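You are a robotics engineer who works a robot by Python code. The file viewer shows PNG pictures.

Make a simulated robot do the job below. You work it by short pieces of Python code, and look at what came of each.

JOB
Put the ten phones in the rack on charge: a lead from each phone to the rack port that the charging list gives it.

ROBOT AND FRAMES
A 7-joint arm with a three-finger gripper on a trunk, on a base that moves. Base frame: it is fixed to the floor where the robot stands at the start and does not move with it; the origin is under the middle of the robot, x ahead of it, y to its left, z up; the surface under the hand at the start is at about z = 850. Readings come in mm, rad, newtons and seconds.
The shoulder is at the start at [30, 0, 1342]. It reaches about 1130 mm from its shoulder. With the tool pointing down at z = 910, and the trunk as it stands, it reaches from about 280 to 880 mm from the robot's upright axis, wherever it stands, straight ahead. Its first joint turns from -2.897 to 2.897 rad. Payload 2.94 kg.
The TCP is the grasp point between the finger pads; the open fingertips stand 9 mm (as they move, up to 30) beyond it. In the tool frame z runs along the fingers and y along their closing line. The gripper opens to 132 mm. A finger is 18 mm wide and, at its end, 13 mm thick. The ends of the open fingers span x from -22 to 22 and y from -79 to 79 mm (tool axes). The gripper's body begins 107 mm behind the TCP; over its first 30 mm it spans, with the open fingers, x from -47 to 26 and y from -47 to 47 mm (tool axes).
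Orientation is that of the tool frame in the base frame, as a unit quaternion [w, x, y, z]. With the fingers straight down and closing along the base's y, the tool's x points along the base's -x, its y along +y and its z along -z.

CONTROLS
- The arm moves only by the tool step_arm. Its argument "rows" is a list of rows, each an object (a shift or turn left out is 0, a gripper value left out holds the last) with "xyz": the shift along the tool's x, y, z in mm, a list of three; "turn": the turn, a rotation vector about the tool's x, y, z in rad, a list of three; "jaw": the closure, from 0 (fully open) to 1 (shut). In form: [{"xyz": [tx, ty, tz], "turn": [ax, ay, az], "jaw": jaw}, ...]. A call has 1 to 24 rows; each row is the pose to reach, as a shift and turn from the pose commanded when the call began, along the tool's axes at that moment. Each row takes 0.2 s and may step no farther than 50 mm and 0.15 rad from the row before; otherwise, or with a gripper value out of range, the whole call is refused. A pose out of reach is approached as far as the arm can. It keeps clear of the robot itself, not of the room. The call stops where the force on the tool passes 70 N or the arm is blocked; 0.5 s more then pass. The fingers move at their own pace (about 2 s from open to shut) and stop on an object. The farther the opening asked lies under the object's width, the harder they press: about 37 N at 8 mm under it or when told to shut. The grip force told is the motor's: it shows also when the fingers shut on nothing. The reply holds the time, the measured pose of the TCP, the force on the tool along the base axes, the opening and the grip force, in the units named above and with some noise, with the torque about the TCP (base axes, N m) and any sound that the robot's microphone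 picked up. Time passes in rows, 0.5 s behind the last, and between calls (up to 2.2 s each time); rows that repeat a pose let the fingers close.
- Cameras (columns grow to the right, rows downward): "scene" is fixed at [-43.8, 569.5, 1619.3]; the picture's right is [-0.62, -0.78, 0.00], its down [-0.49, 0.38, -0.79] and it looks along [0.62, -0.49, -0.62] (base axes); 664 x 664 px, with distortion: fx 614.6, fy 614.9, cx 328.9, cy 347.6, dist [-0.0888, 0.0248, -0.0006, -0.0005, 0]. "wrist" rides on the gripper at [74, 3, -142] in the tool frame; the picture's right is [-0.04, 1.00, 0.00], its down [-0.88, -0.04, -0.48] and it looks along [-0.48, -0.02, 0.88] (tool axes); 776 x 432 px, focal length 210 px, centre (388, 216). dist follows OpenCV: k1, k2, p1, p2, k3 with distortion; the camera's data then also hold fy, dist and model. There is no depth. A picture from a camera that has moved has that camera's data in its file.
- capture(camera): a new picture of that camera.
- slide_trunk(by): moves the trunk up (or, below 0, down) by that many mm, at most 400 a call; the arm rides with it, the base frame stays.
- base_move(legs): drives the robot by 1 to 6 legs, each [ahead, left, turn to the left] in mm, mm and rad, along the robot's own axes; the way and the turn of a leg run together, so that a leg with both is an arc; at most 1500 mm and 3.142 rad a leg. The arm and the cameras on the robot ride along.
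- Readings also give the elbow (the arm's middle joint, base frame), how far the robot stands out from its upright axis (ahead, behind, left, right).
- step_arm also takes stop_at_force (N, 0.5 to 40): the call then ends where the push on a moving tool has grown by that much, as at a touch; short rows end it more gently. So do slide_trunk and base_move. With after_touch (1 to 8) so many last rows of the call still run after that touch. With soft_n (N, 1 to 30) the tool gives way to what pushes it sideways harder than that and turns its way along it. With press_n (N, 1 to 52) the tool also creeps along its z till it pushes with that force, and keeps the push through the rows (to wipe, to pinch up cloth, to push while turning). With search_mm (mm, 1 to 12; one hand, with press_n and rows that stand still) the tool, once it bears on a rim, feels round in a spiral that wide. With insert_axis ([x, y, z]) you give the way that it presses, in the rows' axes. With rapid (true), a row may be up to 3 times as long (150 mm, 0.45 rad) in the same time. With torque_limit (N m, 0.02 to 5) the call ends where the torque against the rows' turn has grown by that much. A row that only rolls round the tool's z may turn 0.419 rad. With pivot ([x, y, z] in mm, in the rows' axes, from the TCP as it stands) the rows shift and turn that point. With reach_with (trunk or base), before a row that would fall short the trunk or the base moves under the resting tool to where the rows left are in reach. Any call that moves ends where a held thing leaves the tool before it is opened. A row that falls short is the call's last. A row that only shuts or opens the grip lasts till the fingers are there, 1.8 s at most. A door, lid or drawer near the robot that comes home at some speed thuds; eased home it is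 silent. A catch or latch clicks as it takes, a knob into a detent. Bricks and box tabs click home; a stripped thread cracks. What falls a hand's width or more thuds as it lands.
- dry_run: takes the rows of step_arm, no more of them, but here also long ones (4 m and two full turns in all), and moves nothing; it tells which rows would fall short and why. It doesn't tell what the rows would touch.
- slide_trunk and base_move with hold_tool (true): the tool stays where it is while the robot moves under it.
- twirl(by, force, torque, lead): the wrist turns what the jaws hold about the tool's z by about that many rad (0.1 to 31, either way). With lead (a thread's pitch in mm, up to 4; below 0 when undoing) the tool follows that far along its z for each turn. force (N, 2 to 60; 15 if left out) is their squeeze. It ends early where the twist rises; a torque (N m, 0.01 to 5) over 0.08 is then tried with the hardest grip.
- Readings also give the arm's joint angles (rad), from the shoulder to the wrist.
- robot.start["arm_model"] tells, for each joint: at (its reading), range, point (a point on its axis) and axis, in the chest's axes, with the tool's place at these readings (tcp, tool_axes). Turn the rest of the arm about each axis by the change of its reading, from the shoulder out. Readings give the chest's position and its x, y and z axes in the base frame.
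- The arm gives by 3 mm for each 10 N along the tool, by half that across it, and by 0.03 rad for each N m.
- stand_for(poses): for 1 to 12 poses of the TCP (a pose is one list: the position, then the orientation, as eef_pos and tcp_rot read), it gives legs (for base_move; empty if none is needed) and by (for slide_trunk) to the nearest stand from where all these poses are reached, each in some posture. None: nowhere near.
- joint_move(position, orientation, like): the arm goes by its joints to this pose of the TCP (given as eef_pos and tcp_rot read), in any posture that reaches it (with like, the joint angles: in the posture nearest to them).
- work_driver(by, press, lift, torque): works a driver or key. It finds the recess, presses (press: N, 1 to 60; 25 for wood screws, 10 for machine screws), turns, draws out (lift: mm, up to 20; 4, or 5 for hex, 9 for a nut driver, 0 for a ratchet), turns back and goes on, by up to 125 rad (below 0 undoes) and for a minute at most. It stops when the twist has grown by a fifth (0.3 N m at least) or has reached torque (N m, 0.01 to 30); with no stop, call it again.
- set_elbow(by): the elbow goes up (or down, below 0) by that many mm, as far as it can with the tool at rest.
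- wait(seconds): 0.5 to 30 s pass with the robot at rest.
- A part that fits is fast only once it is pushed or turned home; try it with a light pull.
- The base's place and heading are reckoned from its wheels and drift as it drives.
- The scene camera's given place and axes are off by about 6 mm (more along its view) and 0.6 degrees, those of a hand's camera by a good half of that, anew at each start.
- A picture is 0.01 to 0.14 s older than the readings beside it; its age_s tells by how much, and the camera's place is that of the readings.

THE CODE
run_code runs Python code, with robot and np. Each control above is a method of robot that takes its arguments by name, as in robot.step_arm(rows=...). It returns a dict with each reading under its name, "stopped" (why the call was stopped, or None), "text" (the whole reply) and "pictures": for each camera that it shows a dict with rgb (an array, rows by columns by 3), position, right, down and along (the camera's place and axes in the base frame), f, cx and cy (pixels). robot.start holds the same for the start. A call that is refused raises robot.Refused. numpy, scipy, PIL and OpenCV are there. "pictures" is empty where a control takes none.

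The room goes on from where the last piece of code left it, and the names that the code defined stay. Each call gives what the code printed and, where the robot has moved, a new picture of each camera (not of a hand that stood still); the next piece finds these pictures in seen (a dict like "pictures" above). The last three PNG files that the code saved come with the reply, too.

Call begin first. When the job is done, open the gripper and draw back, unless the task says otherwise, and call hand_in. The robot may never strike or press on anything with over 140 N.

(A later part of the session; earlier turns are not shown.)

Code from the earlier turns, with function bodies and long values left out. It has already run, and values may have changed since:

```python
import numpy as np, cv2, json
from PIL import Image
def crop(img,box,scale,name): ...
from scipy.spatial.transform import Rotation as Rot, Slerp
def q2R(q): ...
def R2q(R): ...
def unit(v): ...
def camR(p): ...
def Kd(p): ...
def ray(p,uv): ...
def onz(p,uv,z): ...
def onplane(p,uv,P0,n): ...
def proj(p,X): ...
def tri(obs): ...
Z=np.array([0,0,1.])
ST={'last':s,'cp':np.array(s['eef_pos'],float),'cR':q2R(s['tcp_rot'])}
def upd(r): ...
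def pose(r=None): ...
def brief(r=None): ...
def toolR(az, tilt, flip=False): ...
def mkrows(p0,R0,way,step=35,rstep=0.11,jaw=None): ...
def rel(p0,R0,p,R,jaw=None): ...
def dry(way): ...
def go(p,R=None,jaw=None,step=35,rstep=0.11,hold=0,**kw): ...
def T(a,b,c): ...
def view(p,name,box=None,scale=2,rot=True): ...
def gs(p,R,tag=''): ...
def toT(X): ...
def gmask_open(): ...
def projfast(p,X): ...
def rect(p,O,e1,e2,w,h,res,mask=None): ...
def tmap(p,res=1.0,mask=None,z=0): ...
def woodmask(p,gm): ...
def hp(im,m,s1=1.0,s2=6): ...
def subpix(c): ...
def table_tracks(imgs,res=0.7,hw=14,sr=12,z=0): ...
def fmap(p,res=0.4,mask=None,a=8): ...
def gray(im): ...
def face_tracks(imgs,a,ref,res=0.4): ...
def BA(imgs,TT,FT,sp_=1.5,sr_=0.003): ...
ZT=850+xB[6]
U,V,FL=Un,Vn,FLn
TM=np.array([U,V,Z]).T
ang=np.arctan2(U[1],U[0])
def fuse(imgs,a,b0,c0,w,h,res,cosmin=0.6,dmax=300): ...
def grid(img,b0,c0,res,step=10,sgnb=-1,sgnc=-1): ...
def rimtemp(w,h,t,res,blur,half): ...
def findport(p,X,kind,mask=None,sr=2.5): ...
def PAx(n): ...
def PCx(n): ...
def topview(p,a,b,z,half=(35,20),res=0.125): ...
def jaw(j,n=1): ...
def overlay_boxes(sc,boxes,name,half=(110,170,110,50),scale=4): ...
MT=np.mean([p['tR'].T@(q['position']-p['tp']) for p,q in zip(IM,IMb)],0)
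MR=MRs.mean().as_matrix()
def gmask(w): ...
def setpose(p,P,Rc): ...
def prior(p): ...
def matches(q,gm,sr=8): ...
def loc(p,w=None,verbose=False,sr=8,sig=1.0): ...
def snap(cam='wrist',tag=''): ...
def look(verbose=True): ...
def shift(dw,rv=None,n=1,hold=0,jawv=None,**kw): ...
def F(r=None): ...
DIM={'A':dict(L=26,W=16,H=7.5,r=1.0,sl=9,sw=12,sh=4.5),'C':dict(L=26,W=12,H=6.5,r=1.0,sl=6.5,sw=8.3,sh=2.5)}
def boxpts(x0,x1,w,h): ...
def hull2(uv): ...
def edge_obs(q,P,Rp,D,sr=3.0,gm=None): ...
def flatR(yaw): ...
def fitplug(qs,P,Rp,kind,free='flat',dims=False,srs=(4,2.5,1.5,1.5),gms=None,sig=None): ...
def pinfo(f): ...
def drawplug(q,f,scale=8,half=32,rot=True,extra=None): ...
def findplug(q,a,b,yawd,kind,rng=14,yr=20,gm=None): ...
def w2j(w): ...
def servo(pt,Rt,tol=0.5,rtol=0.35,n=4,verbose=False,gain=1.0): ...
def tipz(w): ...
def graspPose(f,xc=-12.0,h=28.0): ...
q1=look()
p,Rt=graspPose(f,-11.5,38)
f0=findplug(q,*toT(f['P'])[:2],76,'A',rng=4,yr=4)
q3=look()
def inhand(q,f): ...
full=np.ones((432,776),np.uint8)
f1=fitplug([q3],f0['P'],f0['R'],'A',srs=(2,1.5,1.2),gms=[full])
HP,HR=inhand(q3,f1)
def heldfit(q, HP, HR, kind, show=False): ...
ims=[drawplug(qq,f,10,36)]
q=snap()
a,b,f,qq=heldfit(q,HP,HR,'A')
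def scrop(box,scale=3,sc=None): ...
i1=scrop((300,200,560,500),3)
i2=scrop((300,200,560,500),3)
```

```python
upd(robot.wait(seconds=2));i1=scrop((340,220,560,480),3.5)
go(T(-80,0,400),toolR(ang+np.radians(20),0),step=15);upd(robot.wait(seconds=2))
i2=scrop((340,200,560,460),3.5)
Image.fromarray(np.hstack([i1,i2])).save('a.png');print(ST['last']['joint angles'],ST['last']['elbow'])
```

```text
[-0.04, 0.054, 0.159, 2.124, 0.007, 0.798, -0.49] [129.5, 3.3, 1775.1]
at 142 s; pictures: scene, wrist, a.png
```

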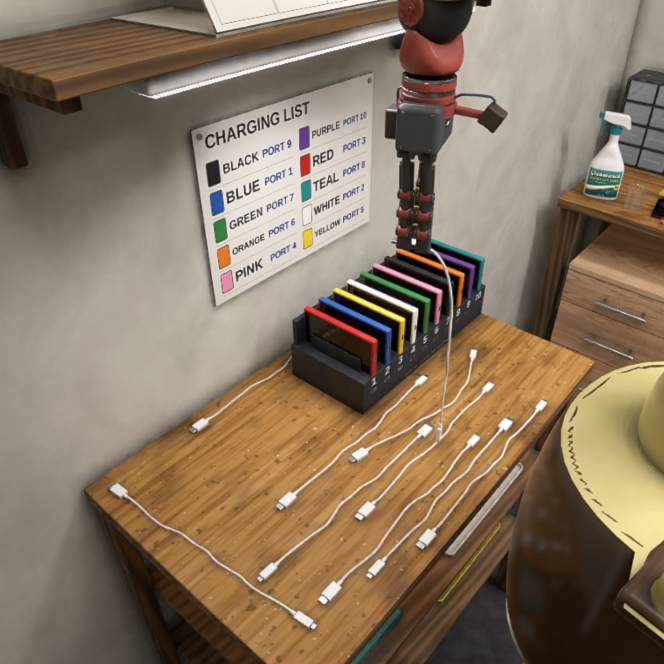

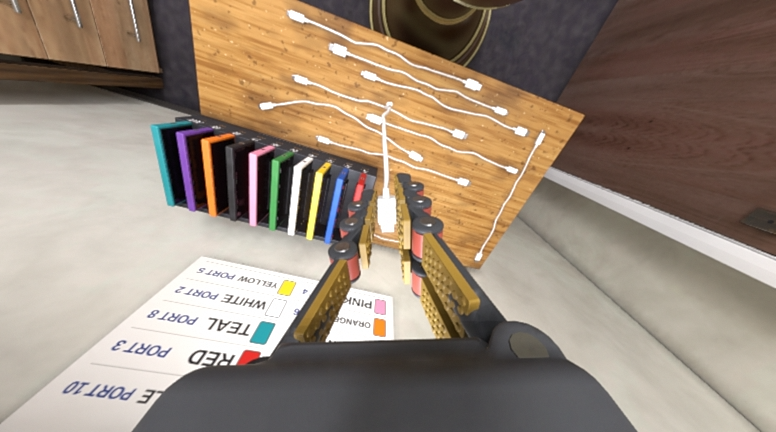

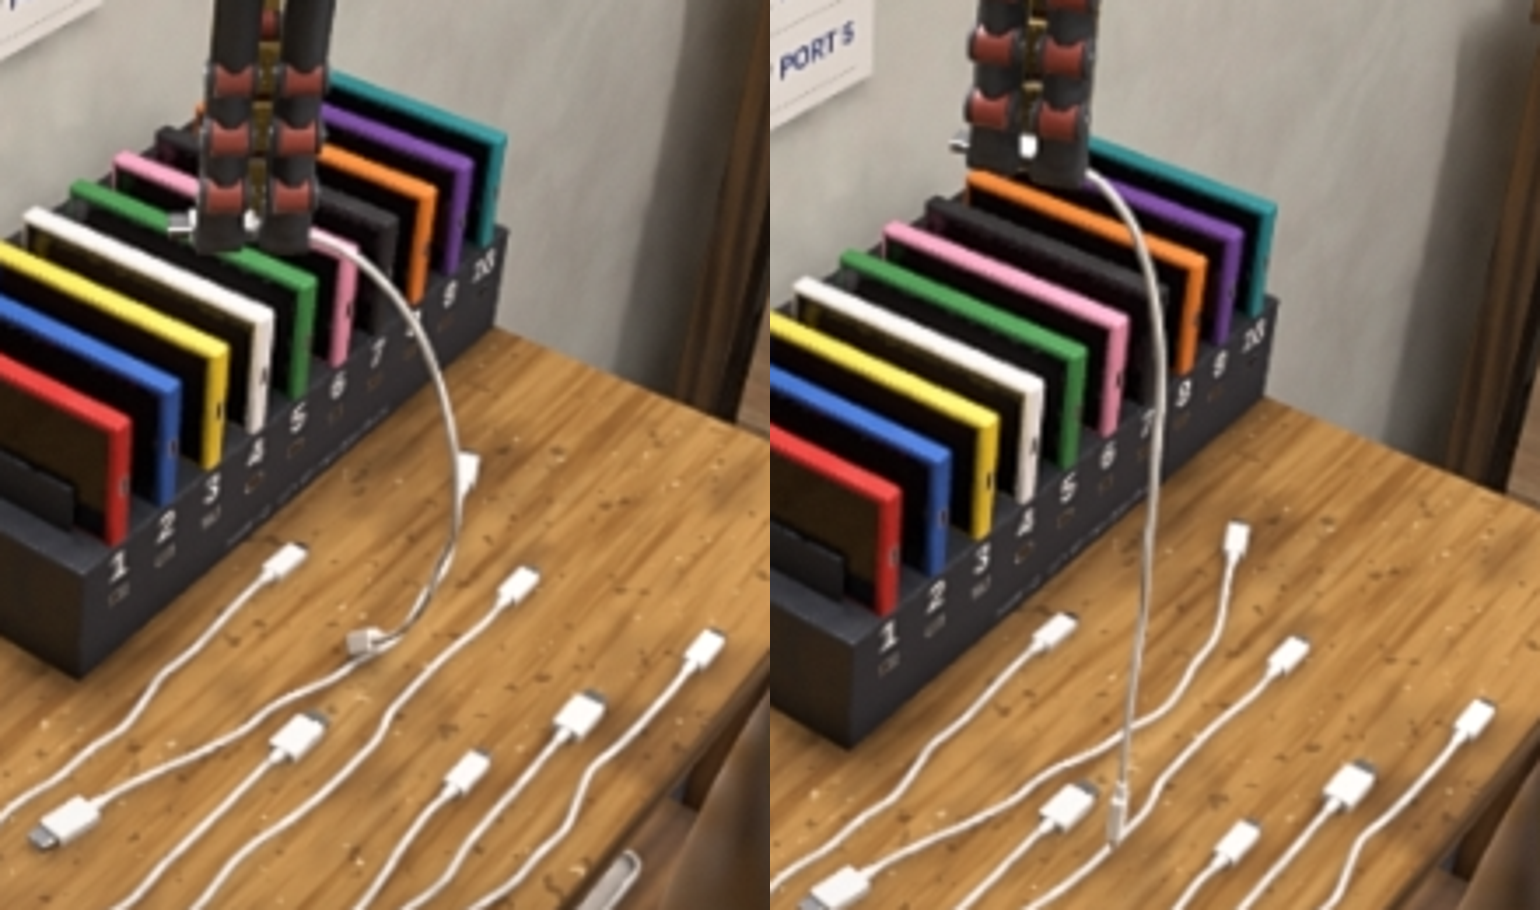

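```python
def path(way,step=30,rstep=0.1,jaw=None,**kw):
    p0,Rs=pose();pts=mkrows(p0,Rs,way,step,rstep)
    while pts:
        ch,pts=pts[:22],pts[22:]
        while np.linalg.norm(Rot.from_matrix(Rs.T@ch[-1][1]).as_rotvec())>2.6 : pts=[ch[-1]]+pts;ch=ch[:-1]
        r=upd(robot.step_arm(rows=[rel(p0,Rs,a,b,jaw) for a,b in ch],**kw))
        if r['stopped'] or 'short' in r['text']: print('STOP',r['stopped'],[l for l in r['text'].split('\n') if 'short' in l]);return r
        p0,Rs=ch[-1]
    return r
R0=toolR(ang,0);b=-391
way=[(T(-90,-20,430),toolR(ang+0.2,0)),(T(-150,-200,430),R0),(T(-235,b,430),R0)]
print(dry(way));path(way,step=25);upd(robot.wait(seconds=2))
i1=scrop((440,200,664,480),3)
path([(T(-235,b,280),R0),(T(-150,b,230),R0),(T(-70,b,130),R0),(T(-50,b,67),R0)],step=20);brief()
i2=scrop((440,200,664,480),3)
Image.fromarray(np.hstack([i1,i2])).save('a.png');q=look()
```

```text
every row is in reach
t 155.8 p [560.2, -359.5, 920.1] F [0.2, 0.4, 0.5] T [-0.01, 0.01, 0.0] w 15.9 gf 30.8 stop None
    ["joints allow a turn about the tool's z of: [3.665, -2.094]"]
loc (83, 5, 0.14) tool [ -51.24 -392.54   69.2 ] d prior [-0.07 -0.38 -0.1 ] d eef [-0.04 -0.43  0.42] rot [-0.03  0.05  0.03]
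at 156 s; pictures: scene, wrist, a.png
```

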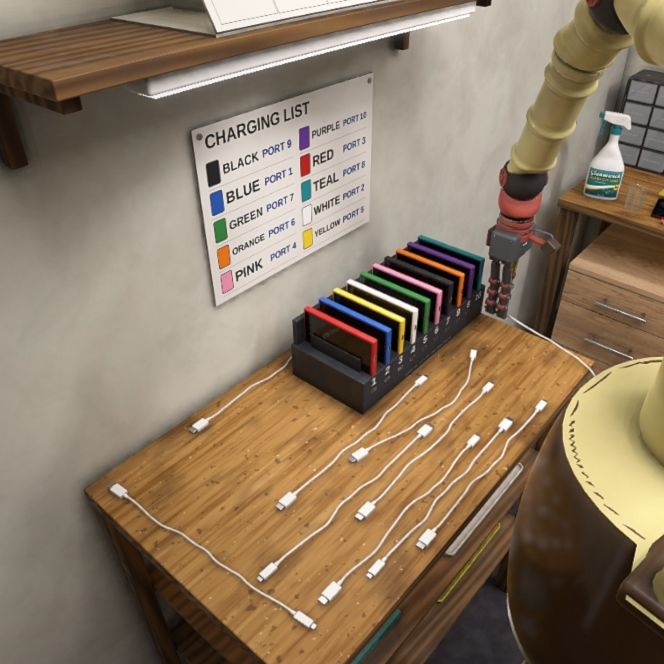

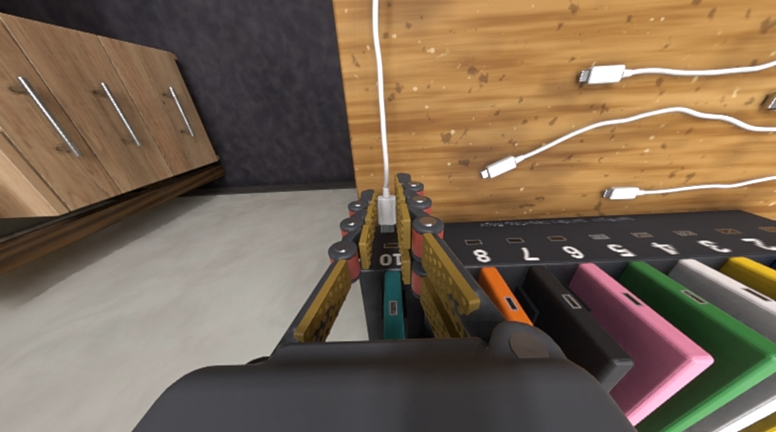

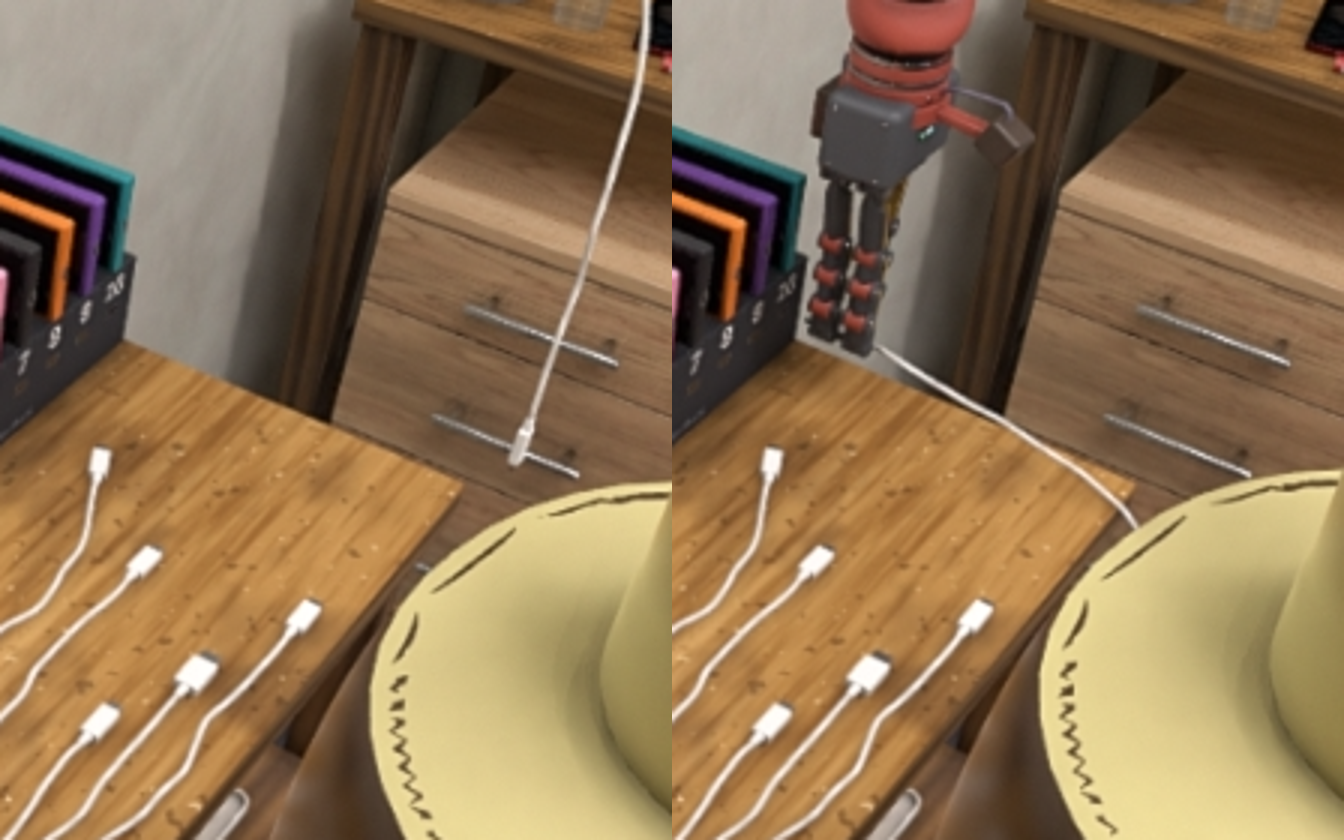

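```python
def toolFor(tipW,RpW,HP,HR,kind):
    Rt=RpW@HR.T;tip=HP+HR[:,0]*(13+DIM[kind]['sl']);return tipW-Rt@tip,Rt
def tipOf(q,HP,HR,kind): return q['pt']+q['Rt']@(HP+HR[:,0]*(13+DIM[kind]['sl']))
def heldf(q,HP,HR,kind): return dict(P=q['pt']+q['Rt']@HP,R=q['Rt']@HR,D=DIM[kind],kind=kind)
def portpoly(X,kind):
    w,h=(13,5.5) if kind=='A' else (3.3,9.2);return np.array([X+V*i*w/2+Z*j*h/2 for i,j in [(-1,-1),(1,-1),(1,1),(-1,1)]])
HR=Rot.from_rotvec([0,0,np.radians(1.0)]).as_matrix()@np.diag([-1.,1,-1]);print(HR[:,0]);HP=np.array([-10.85,-0.85,25.14])
pt,Rt=toolFor(PAx(10)-U*3,TM,HP,HR,'A')
q=servo(pt,Rt,(1.0,0.35,0.35),0.5,n=6,verbose=True);print(toT(tipOf(q,HP,HR,'A'))-toT(PAx(10)),F())
Image.fromarray(np.hstack([drawplug(q,heldf(q,HP,HR,'A'),10,40,extra=[portpoly(PAx(10),'A')]),drawplug(q,dict(P=heldf(q,HP,HR,'A')['P'],R=TM*0,D=DIM['A']),10,40)])).save('a.png')
```

```text
[-1.   -0.02  0.  ]
  servo (82, 5, 0.13) [14.87  2.19 -2.06] [-0.09 -0.15  1.2 ]
  servo (69, 4, 0.14) [ 0.11 -0.11 -1.02] [-0.17 -0.13 -0.28]
  servo (70, 5, 0.13) [ 0.18 -0.72  1.34] [ 0.13  0.09 -0.29]
  servo (69, 5, 0.13) [ 0.33 -0.48  0.28] [0.06 0.05 0.22]
  servo (71, 5, 0.14) [ 0.36 -0.48  0.24] [0.06 0.05 0.21]
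  servo (71, 5, 0.14) [ 0.07 -0.11  0.29] [-0.   -0.01 -0.28]
[-3.07  0.27 -0.3 ] [ 0.09  0.49 -0.5 ]
at 159 s; pictures: scene, wrist, a.png
```

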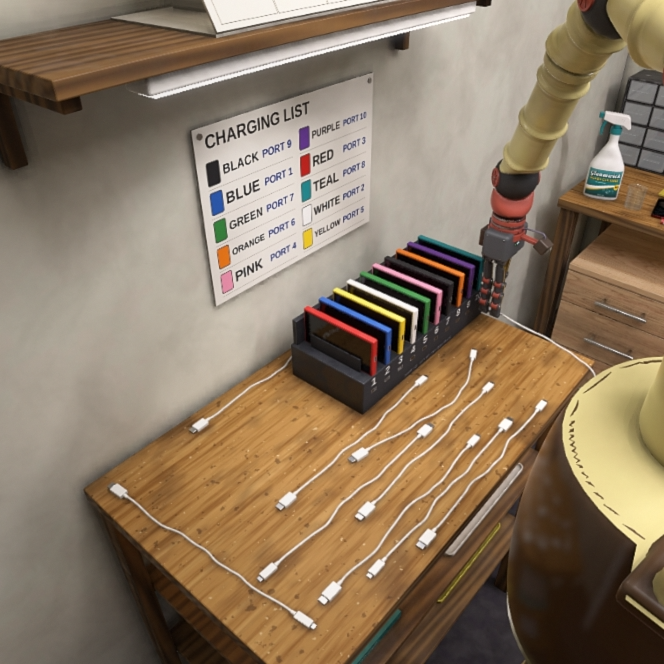

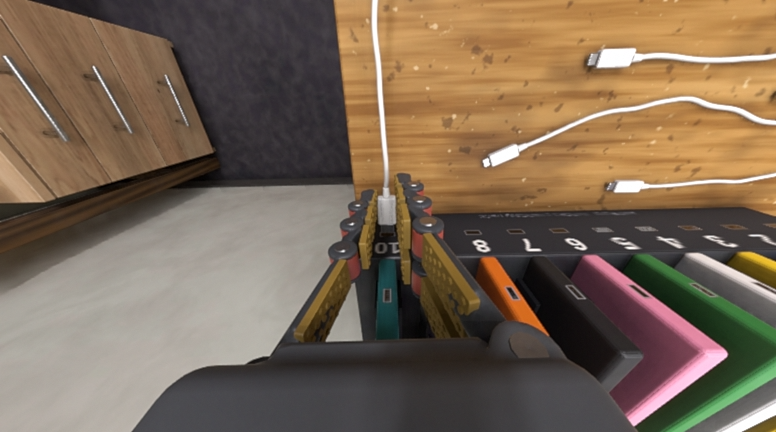

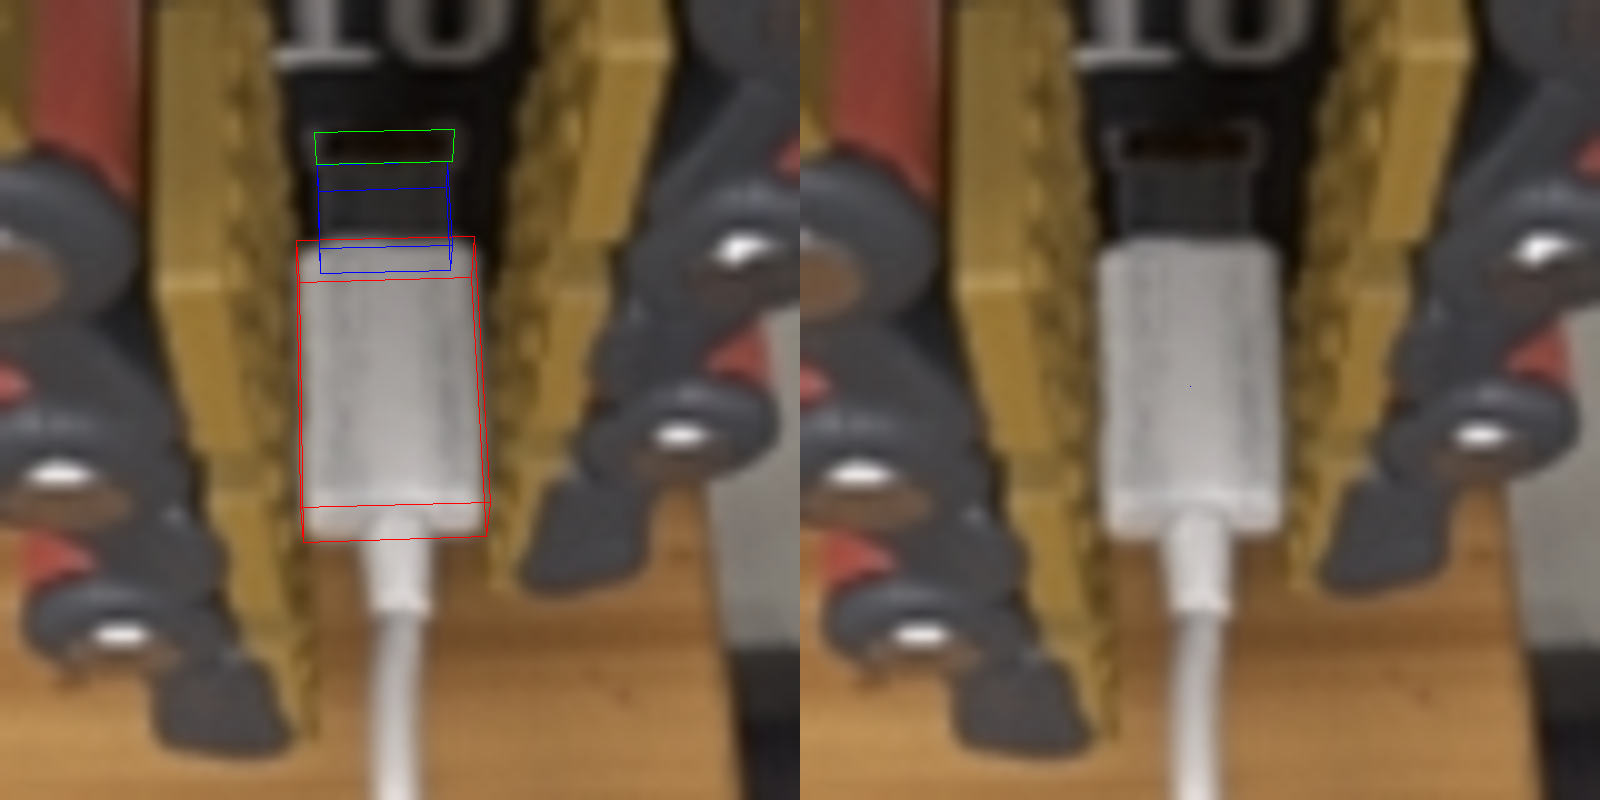

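```python
def snd(r=None):
    r=r or ST['last'];return [l for l in r['text'].split('\n') if not any(l.startswith(k) for k in ['time','eef_pos','tcp_rot','contact_force','wrist_torque','gripper_','joint','elbow','trunk travel','robot x','stands out','chest','mean force'])]
X=PAx(10);e=toT(tipOf(q,HP,HR,'A'))-toT(X)
for i in range(18):
    cor=np.array([1.2,0,0.])
    if e[0]<-0.5: cor[1:]=-0.7*e[1:]
    r=shift(TM@cor,hold=2);q=look(False);e=toT(tipOf(q,HP,HR,'A'))-toT(X)
    print(i,e,F(),np.array(r['wrist_torque'])@TM,r['gripper_width'],snd(),q['n'])
    if F()[0]<-8 or np.abs(F()[1:]).max()>8: break
Image.fromarray(np.hstack([drawplug(q,heldf(q,HP,HR,'A'),10,40,extra=[portpoly(PAx(10),'A')]),drawplug(q,dict(P=heldf(q,HP,HR,'A')['P'],R=TM*0,D=DIM['A']),10,40)])).save('a.png')
```

```text
0 [-1.36 -0.47  0.69] [-0.01  0.65  0.21] [ 0.01 -0.01  0.  ] 15.9 [] (70, 4, 0.13)
1 [-0.32 -0.25 -0.37] [ 0.03 -0.12 -0.14] [ 0.01  0.02 -0.02] 15.9 [] (70, 4, 0.13)
2 [ 0.5  -0.01 -0.37] [-0.47 -0.73 -0.76] [ 0.04  0.   -0.01] 15.9 [] (73, 4, 0.14)
3 [ 1.79  0.69 -0.47] [-1.31 -0.47 -0.04] [-0.    0.05  0.01] 15.9 [] (72, 5, 0.14)
4 [ 2.3   0.54 -0.45] [-3.16  0.42  0.47] [0.02 0.04 0.04] 15.9 [] (69, 5, 0.14)
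5 [ 2.65  0.4  -0.48] [-4.07 -0.34  1.19] [0.04 0.05 0.03] 15.9 [] (73, 5, 0.13)
6 [ 3.97  0.21 -0.58] [-5.35 -0.59  2.43] [-0.01  0.06 -0.04] 15.9 [] (66, 5, 0.14)
7 [ 4.6   0.25 -0.57] [-7.96 -2.33  2.95] [-0.06  0.13 -0.04] 15.9 [] (68, 5, 0.14)
8 [ 5.16  0.24 -0.5 ] [-9.45 -1.34  2.28] [-0.05  0.18 -0.02] 15.9 [] (67, 5, 0.14)
at 166 s; pictures: scene, wrist, a.png
```

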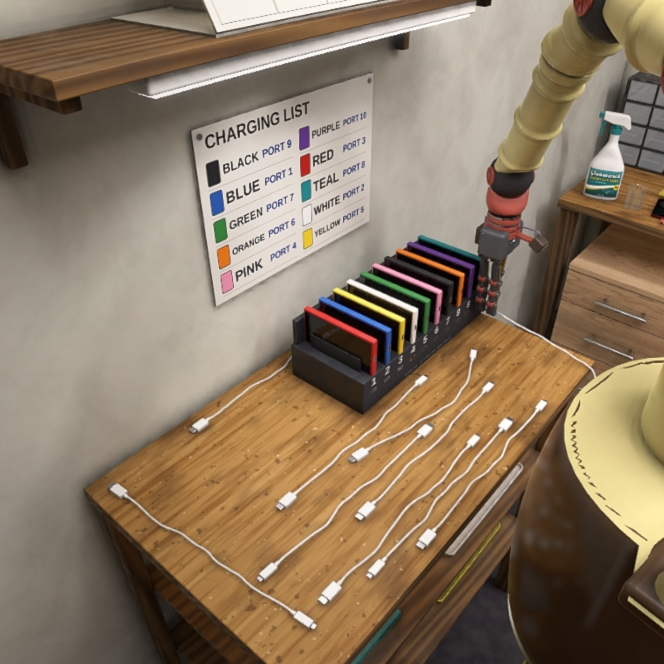

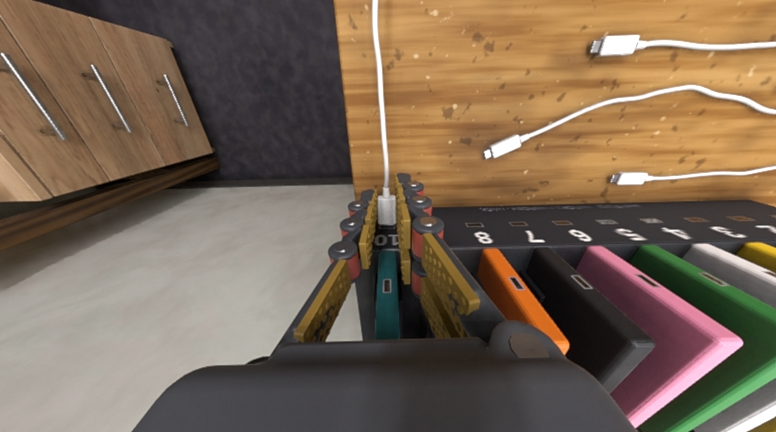

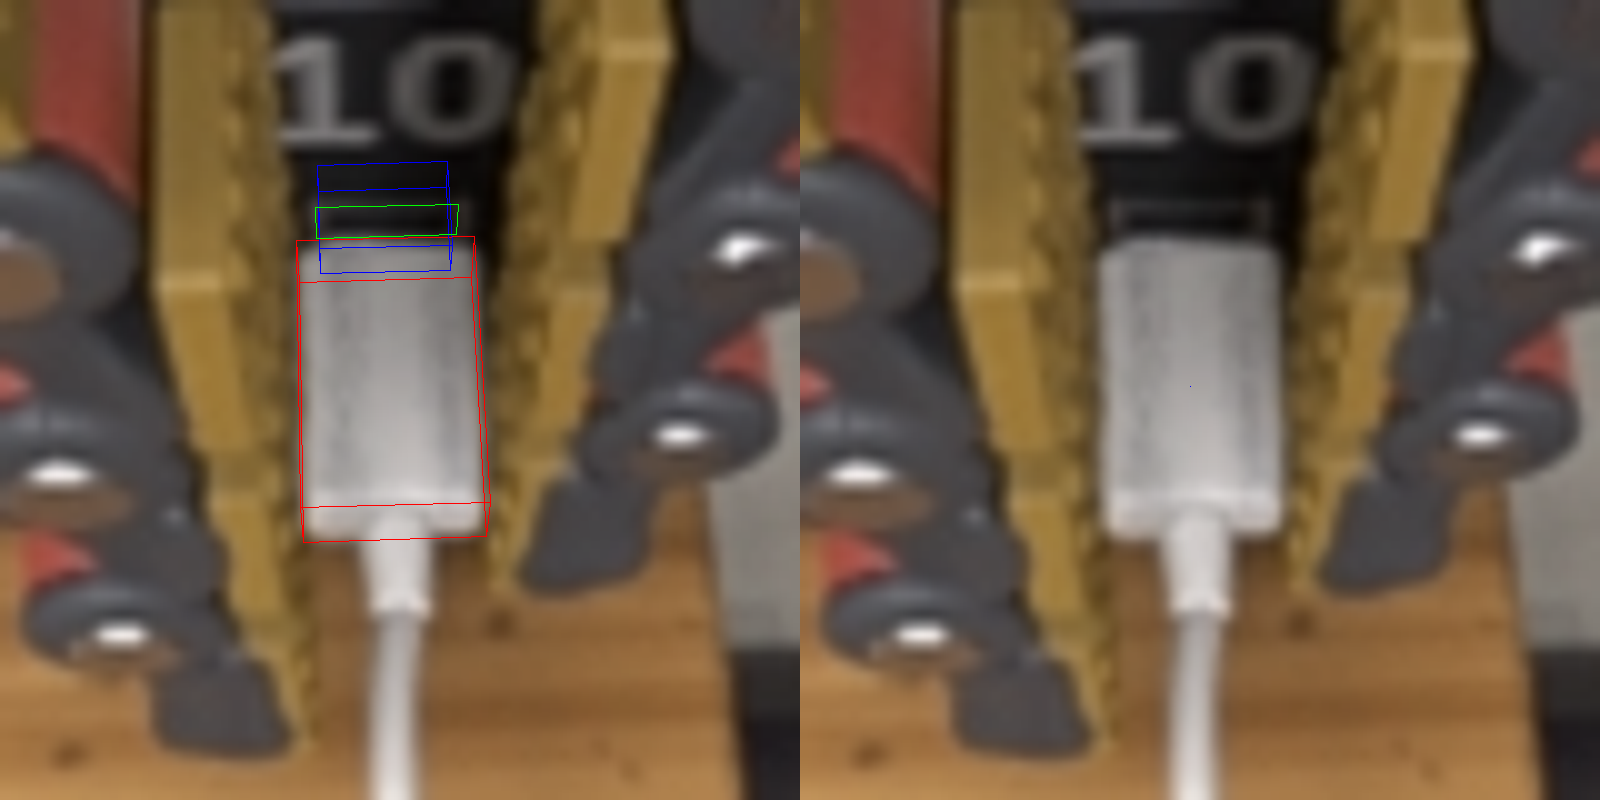

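```python
for i in range(12):
    f_=F();cor=np.array([1.0,0.08*f_[1],0.15*f_[2]])
    r=shift(TM@cor,hold=2);q=look(False);e=toT(tipOf(q,HP,HR,'A'))-toT(X)
    print(i,e,F(),np.array(r['wrist_torque'])@TM,r['gripper_width'],snd(),q['n'])
    if F()[0]<-18 or np.abs(F()[1:]).max()>8 or snd(): break
Image.fromarray(np.hstack([drawplug(q,heldf(q,HP,HR,'A'),10,40,extra=[portpoly(PAx(10),'A')]),drawplug(q,dict(P=heldf(q,HP,HR,'A')['P'],R=TM*0,D=DIM['A']),10,40)])).save('a.png')
```

```text
0 [ 5.5   0.25 -0.6 ] [-10.73  -0.9    3.33] [-0.04  0.18 -0.04] 15.9 [] (66, 5, 0.13)
1 [ 8.11  0.27 -0.52] [-8.43 -2.04  2.78] [-0.03  0.17 -0.03] 15.9 ['heard: snap'] (64, 5, 0.13)
at 167 s; pictures: scene, wrist, a.png
```

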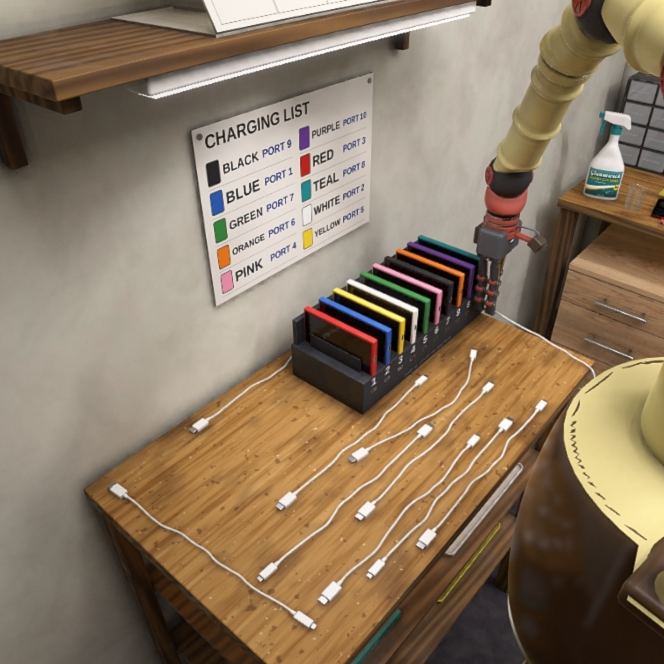

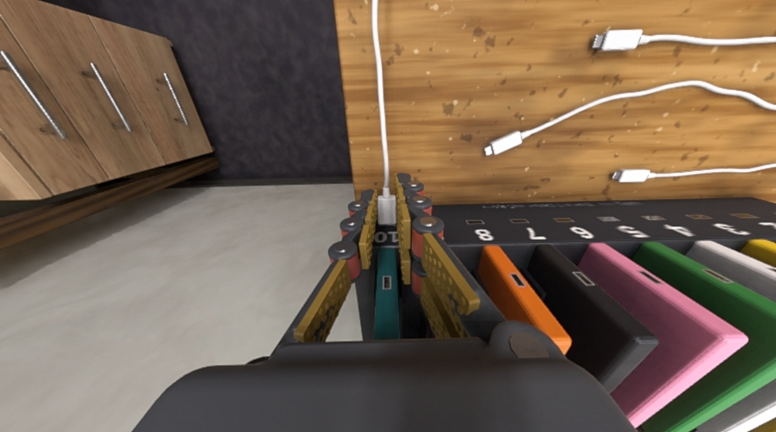

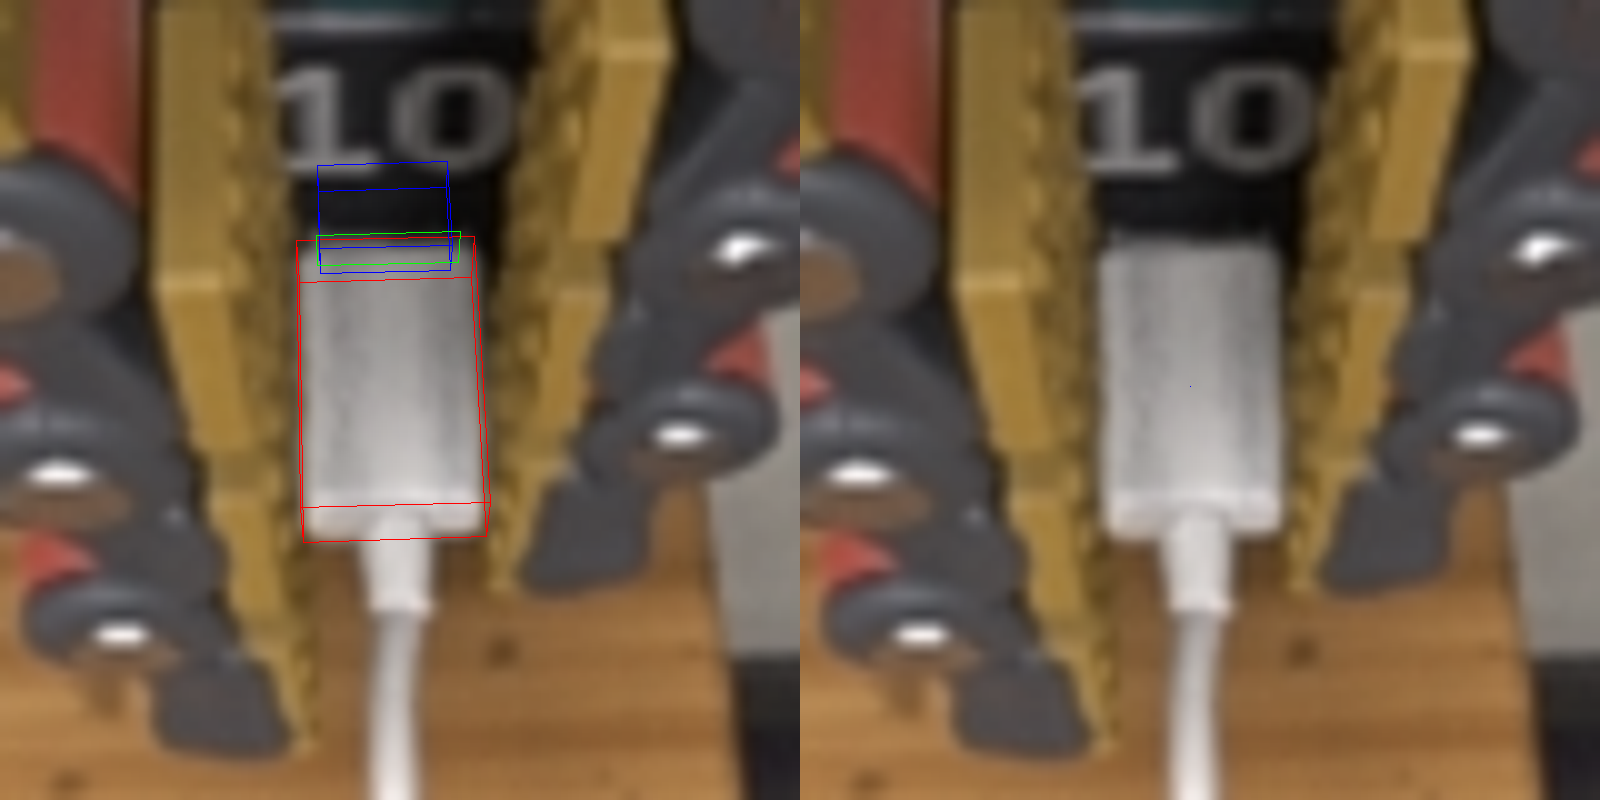

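```python
def rep(tag,X,kind):
    q=look(False);e=toT(tipOf(q,HP,HR,kind))-toT(X);print(tag,e,F(),ST['last']['gripper_width'],snd());return q,e
for i in range(3):
    f_=F();r=shift(TM@np.array([0.7,0.08*f_[1],0.15*f_[2]]),hold=2);rep('push',X,'A')
    if F()[0]<-14: break
for i in range(10):
    f_=F();r=shift(TM@np.array([-0.8,0.08*f_[1],0.15*f_[2]]),hold=2);rep('pull',X,'A')
    if F()[0]>2.5: break
f_=F();shift(TM@np.array([0.15*f_[0]+0.3,0.1*f_[1],0.2*f_[2]]),hold=2);rep('rest',X,'A')
jaw(w2j(23));brief()
shift(Z*25-U*5,n=2);q=look()
f=fitplug([q],PAx(10)-U*13.8,TM,'A',free='6',srs=(2,1.5),gms=[full],sig=[0.02,0.02,30,30,30,0.02]);print(pinfo(f))
Image.fromarray(drawplug(q,f,10,40)).save('a.png')
```

```text
push [ 8.1   0.26 -0.46] [-7.98 -1.33  0.65] 15.9 []
push [ 9.27  0.25 -0.56] [-8.58 -1.9   0.23] 15.9 []
push [ 9.68  0.3  -0.51] [-9.32 -2.56 -0.11] 15.9 []
pull [ 9.7   0.31 -0.52] [-8.94 -2.41  0.58] 15.9 []
pull [ 9.71  0.31 -0.51] [-5.19 -1.9  -0.9 ] 15.9 []
pull [ 9.68  0.3  -0.56] [-2.4   0.88 -0.88] 15.9 []
pull [ 9.69  0.3  -0.53] [-2.04  2.21 -1.7 ] 15.9 []
pull [ 9.71  0.29 -0.51] [ 1.12  1.85 -2.1 ] 15.9 []
pull [ 9.69  0.29 -0.5 ] [ 2.07  3.31 -2.36] 15.9 []
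pull [ 9.64  0.24 -0.41] [ 3.66  3.3  -1.72] 15.9 []
rest [ 9.64  0.26 -0.43] [ 1.77  1.21 -0.31] 15.9 []
t 176.0 p [585.7, -353.0, 917.6] F [-0.4, -0.2, -0.4] T [0.04, 0.0, 0.02] w 22.9 gf 0.0 stop None
    ['mean force: [0.85, 0.8, 0.04]', "joints allow a turn about the tool's z of: [3.665, -2.094]"]
loc (81, 4, 0.15) tool [ -30.41 -390.42   93.35] d prior [-0.2  -0.36  0.23] d eef [-0.02 -0.46  0.17] rot [ 0.04 -0.    0.03]
P [ -13.13 -390.82   42.  ] yaw 0.8 pitch -0.0 roll 0.0 n 55/1 med 0.08 grow 0.07
at 177 s; pictures: scene, wrist, a.png
```

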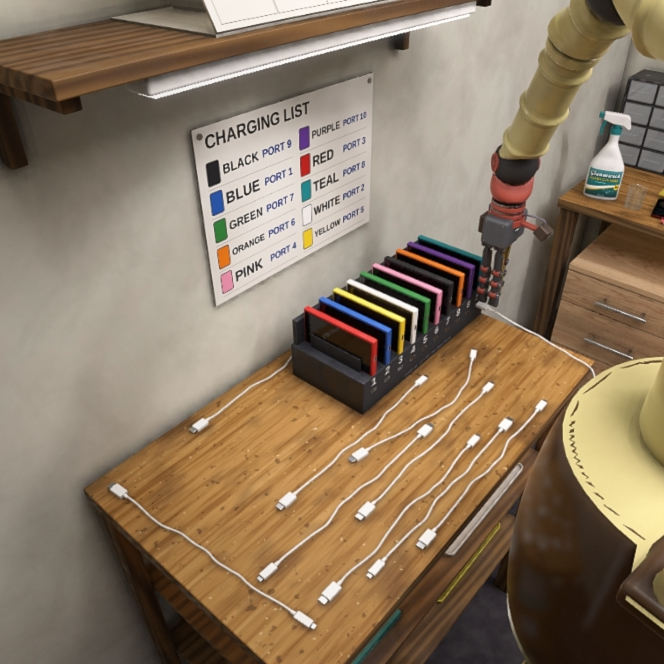

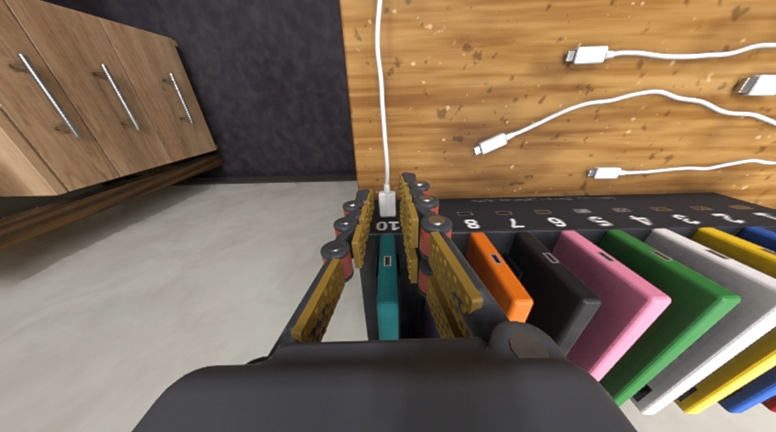

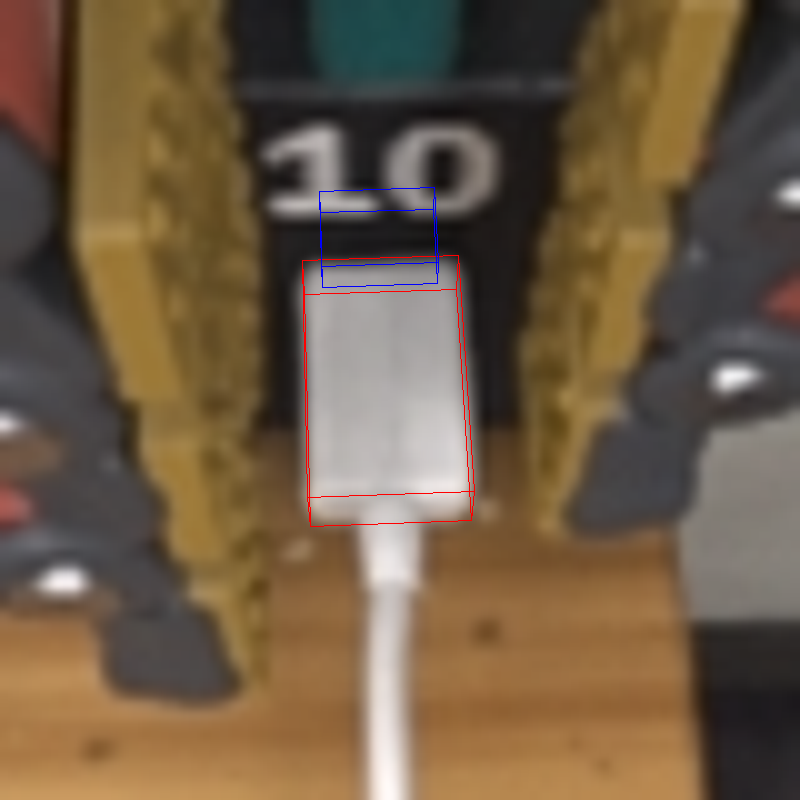

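```python
path([(T(-70,-391,170),R0)])
jaw(w2j(40))
Rv=toolR(ang+np.pi,0)
way=[(T(-200,-391,150),toolR(ang+np.pi/2,0)),(T(-330,-430,60),toolR(ang+np.pi/2,0))]
print(dry(way));path(way);upd(robot.wait(seconds=1));qa=look()
view(qa,'a.png',None,2,False);print(ST['last']['joint angles'])
```

```text
every row is in reach
loc (33, 1, 0.11) tool [-332.18 -432.08   57.3 ] d prior [-0.66 -0.35 -0.52] d eef [-0.61 -0.85 -0.48] rot [ 0.01  0.09 -0.02]
[1.047, 0.675, 0.513, 1.684, 0.03, 0.265, -2.822]
at 185 s; pictures: scene, wrist, a.png
```

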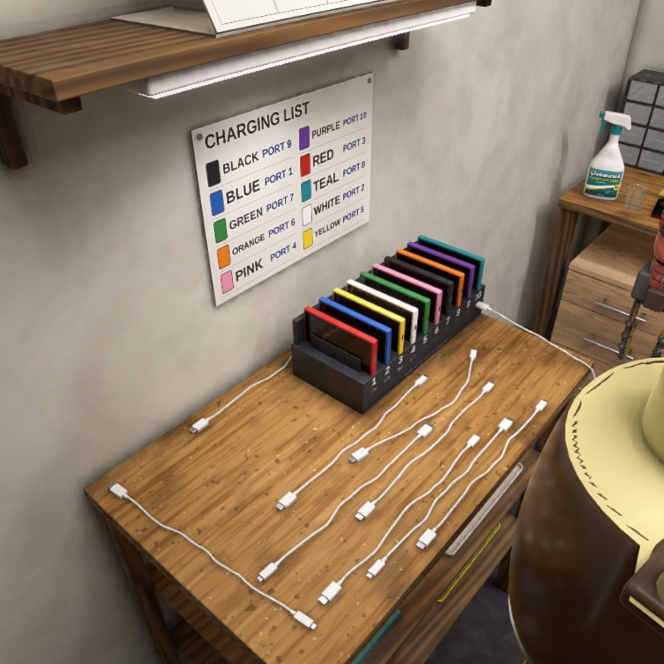

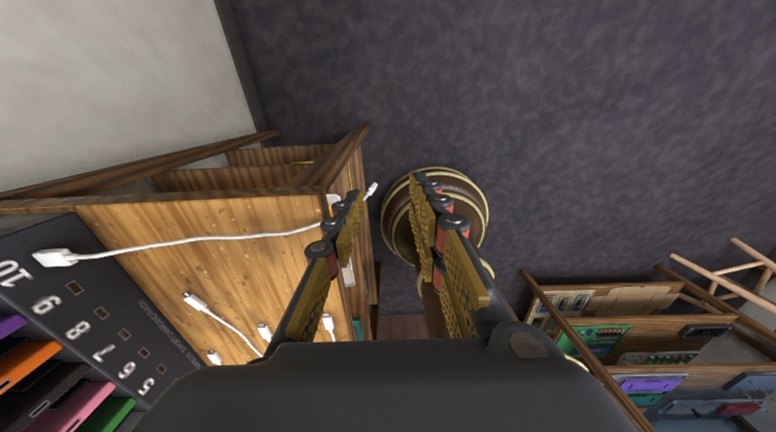

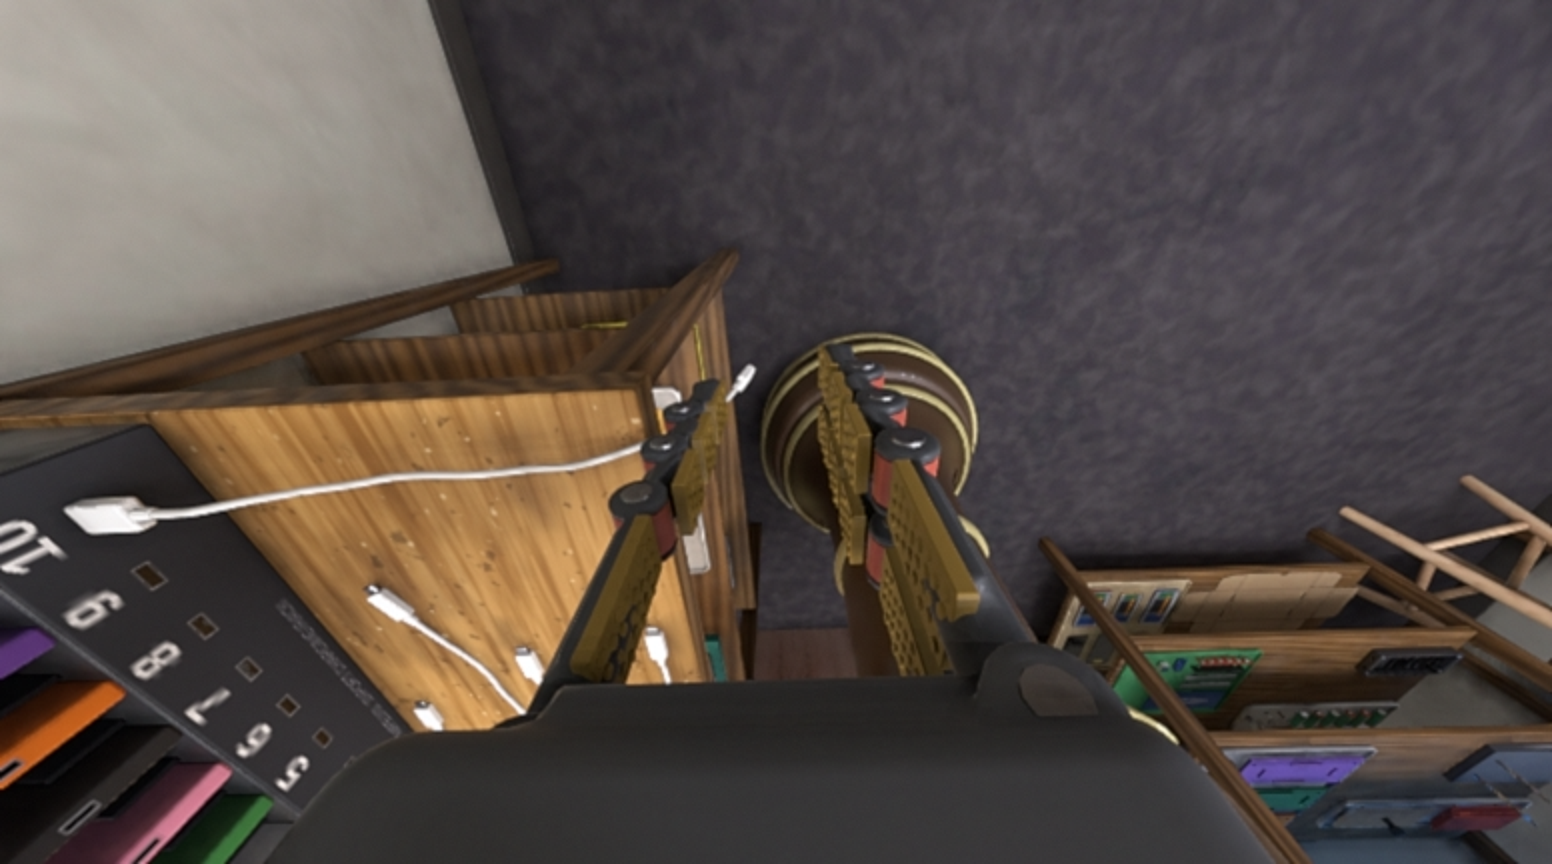

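```python
print('shelf foot',onz(qa,(521,270),0),onz(qa,(657,267),0),'chair',onz(qa,(672,256),0),'table leg',toT(onz(qa,(366,128),0)))
way=[(T(-305,-450,20),toolR(ang+np.pi/2,np.radians(0)))]
jaw(0);path(way);upd(robot.wait(seconds=1));qb=look()
way=[(T(-330,-420,20),toolR(ang+np.pi/4,np.radians(0))),(T(-330,-391,20),toolR(ang,np.radians(0)))]
path(way);upd(robot.wait(seconds=1));qc=look()
view(qb,'a.png',(288,100,488,260),5,False);view(qc,'b.png',(288,100,488,260),5,False)
```

```text
shelf foot [-688.15  334.78    0.  ] [-1549.44   195.01     0.  ] chair [-1576.1     99.97     0.  ] table leg [-225.75 -401.89 -851.32]
loc (21, 1, 0.08) tool [-305.5  -449.95   20.68] d prior [-1.23 -0.94 -0.3 ] d eef [-1.18 -1.93 -0.5 ] rot [-0.08  0.09 -0.05]
loc (24, 0, 0.07) tool [-329.4  -390.9    19.89] d prior [ 0.28 -0.4  -0.66] d eef [-0.52 -0.03 -0.59] rot [-0.08  0.04 -0.12]
at 193 s; pictures: scene, wrist, a.png, b.png
```

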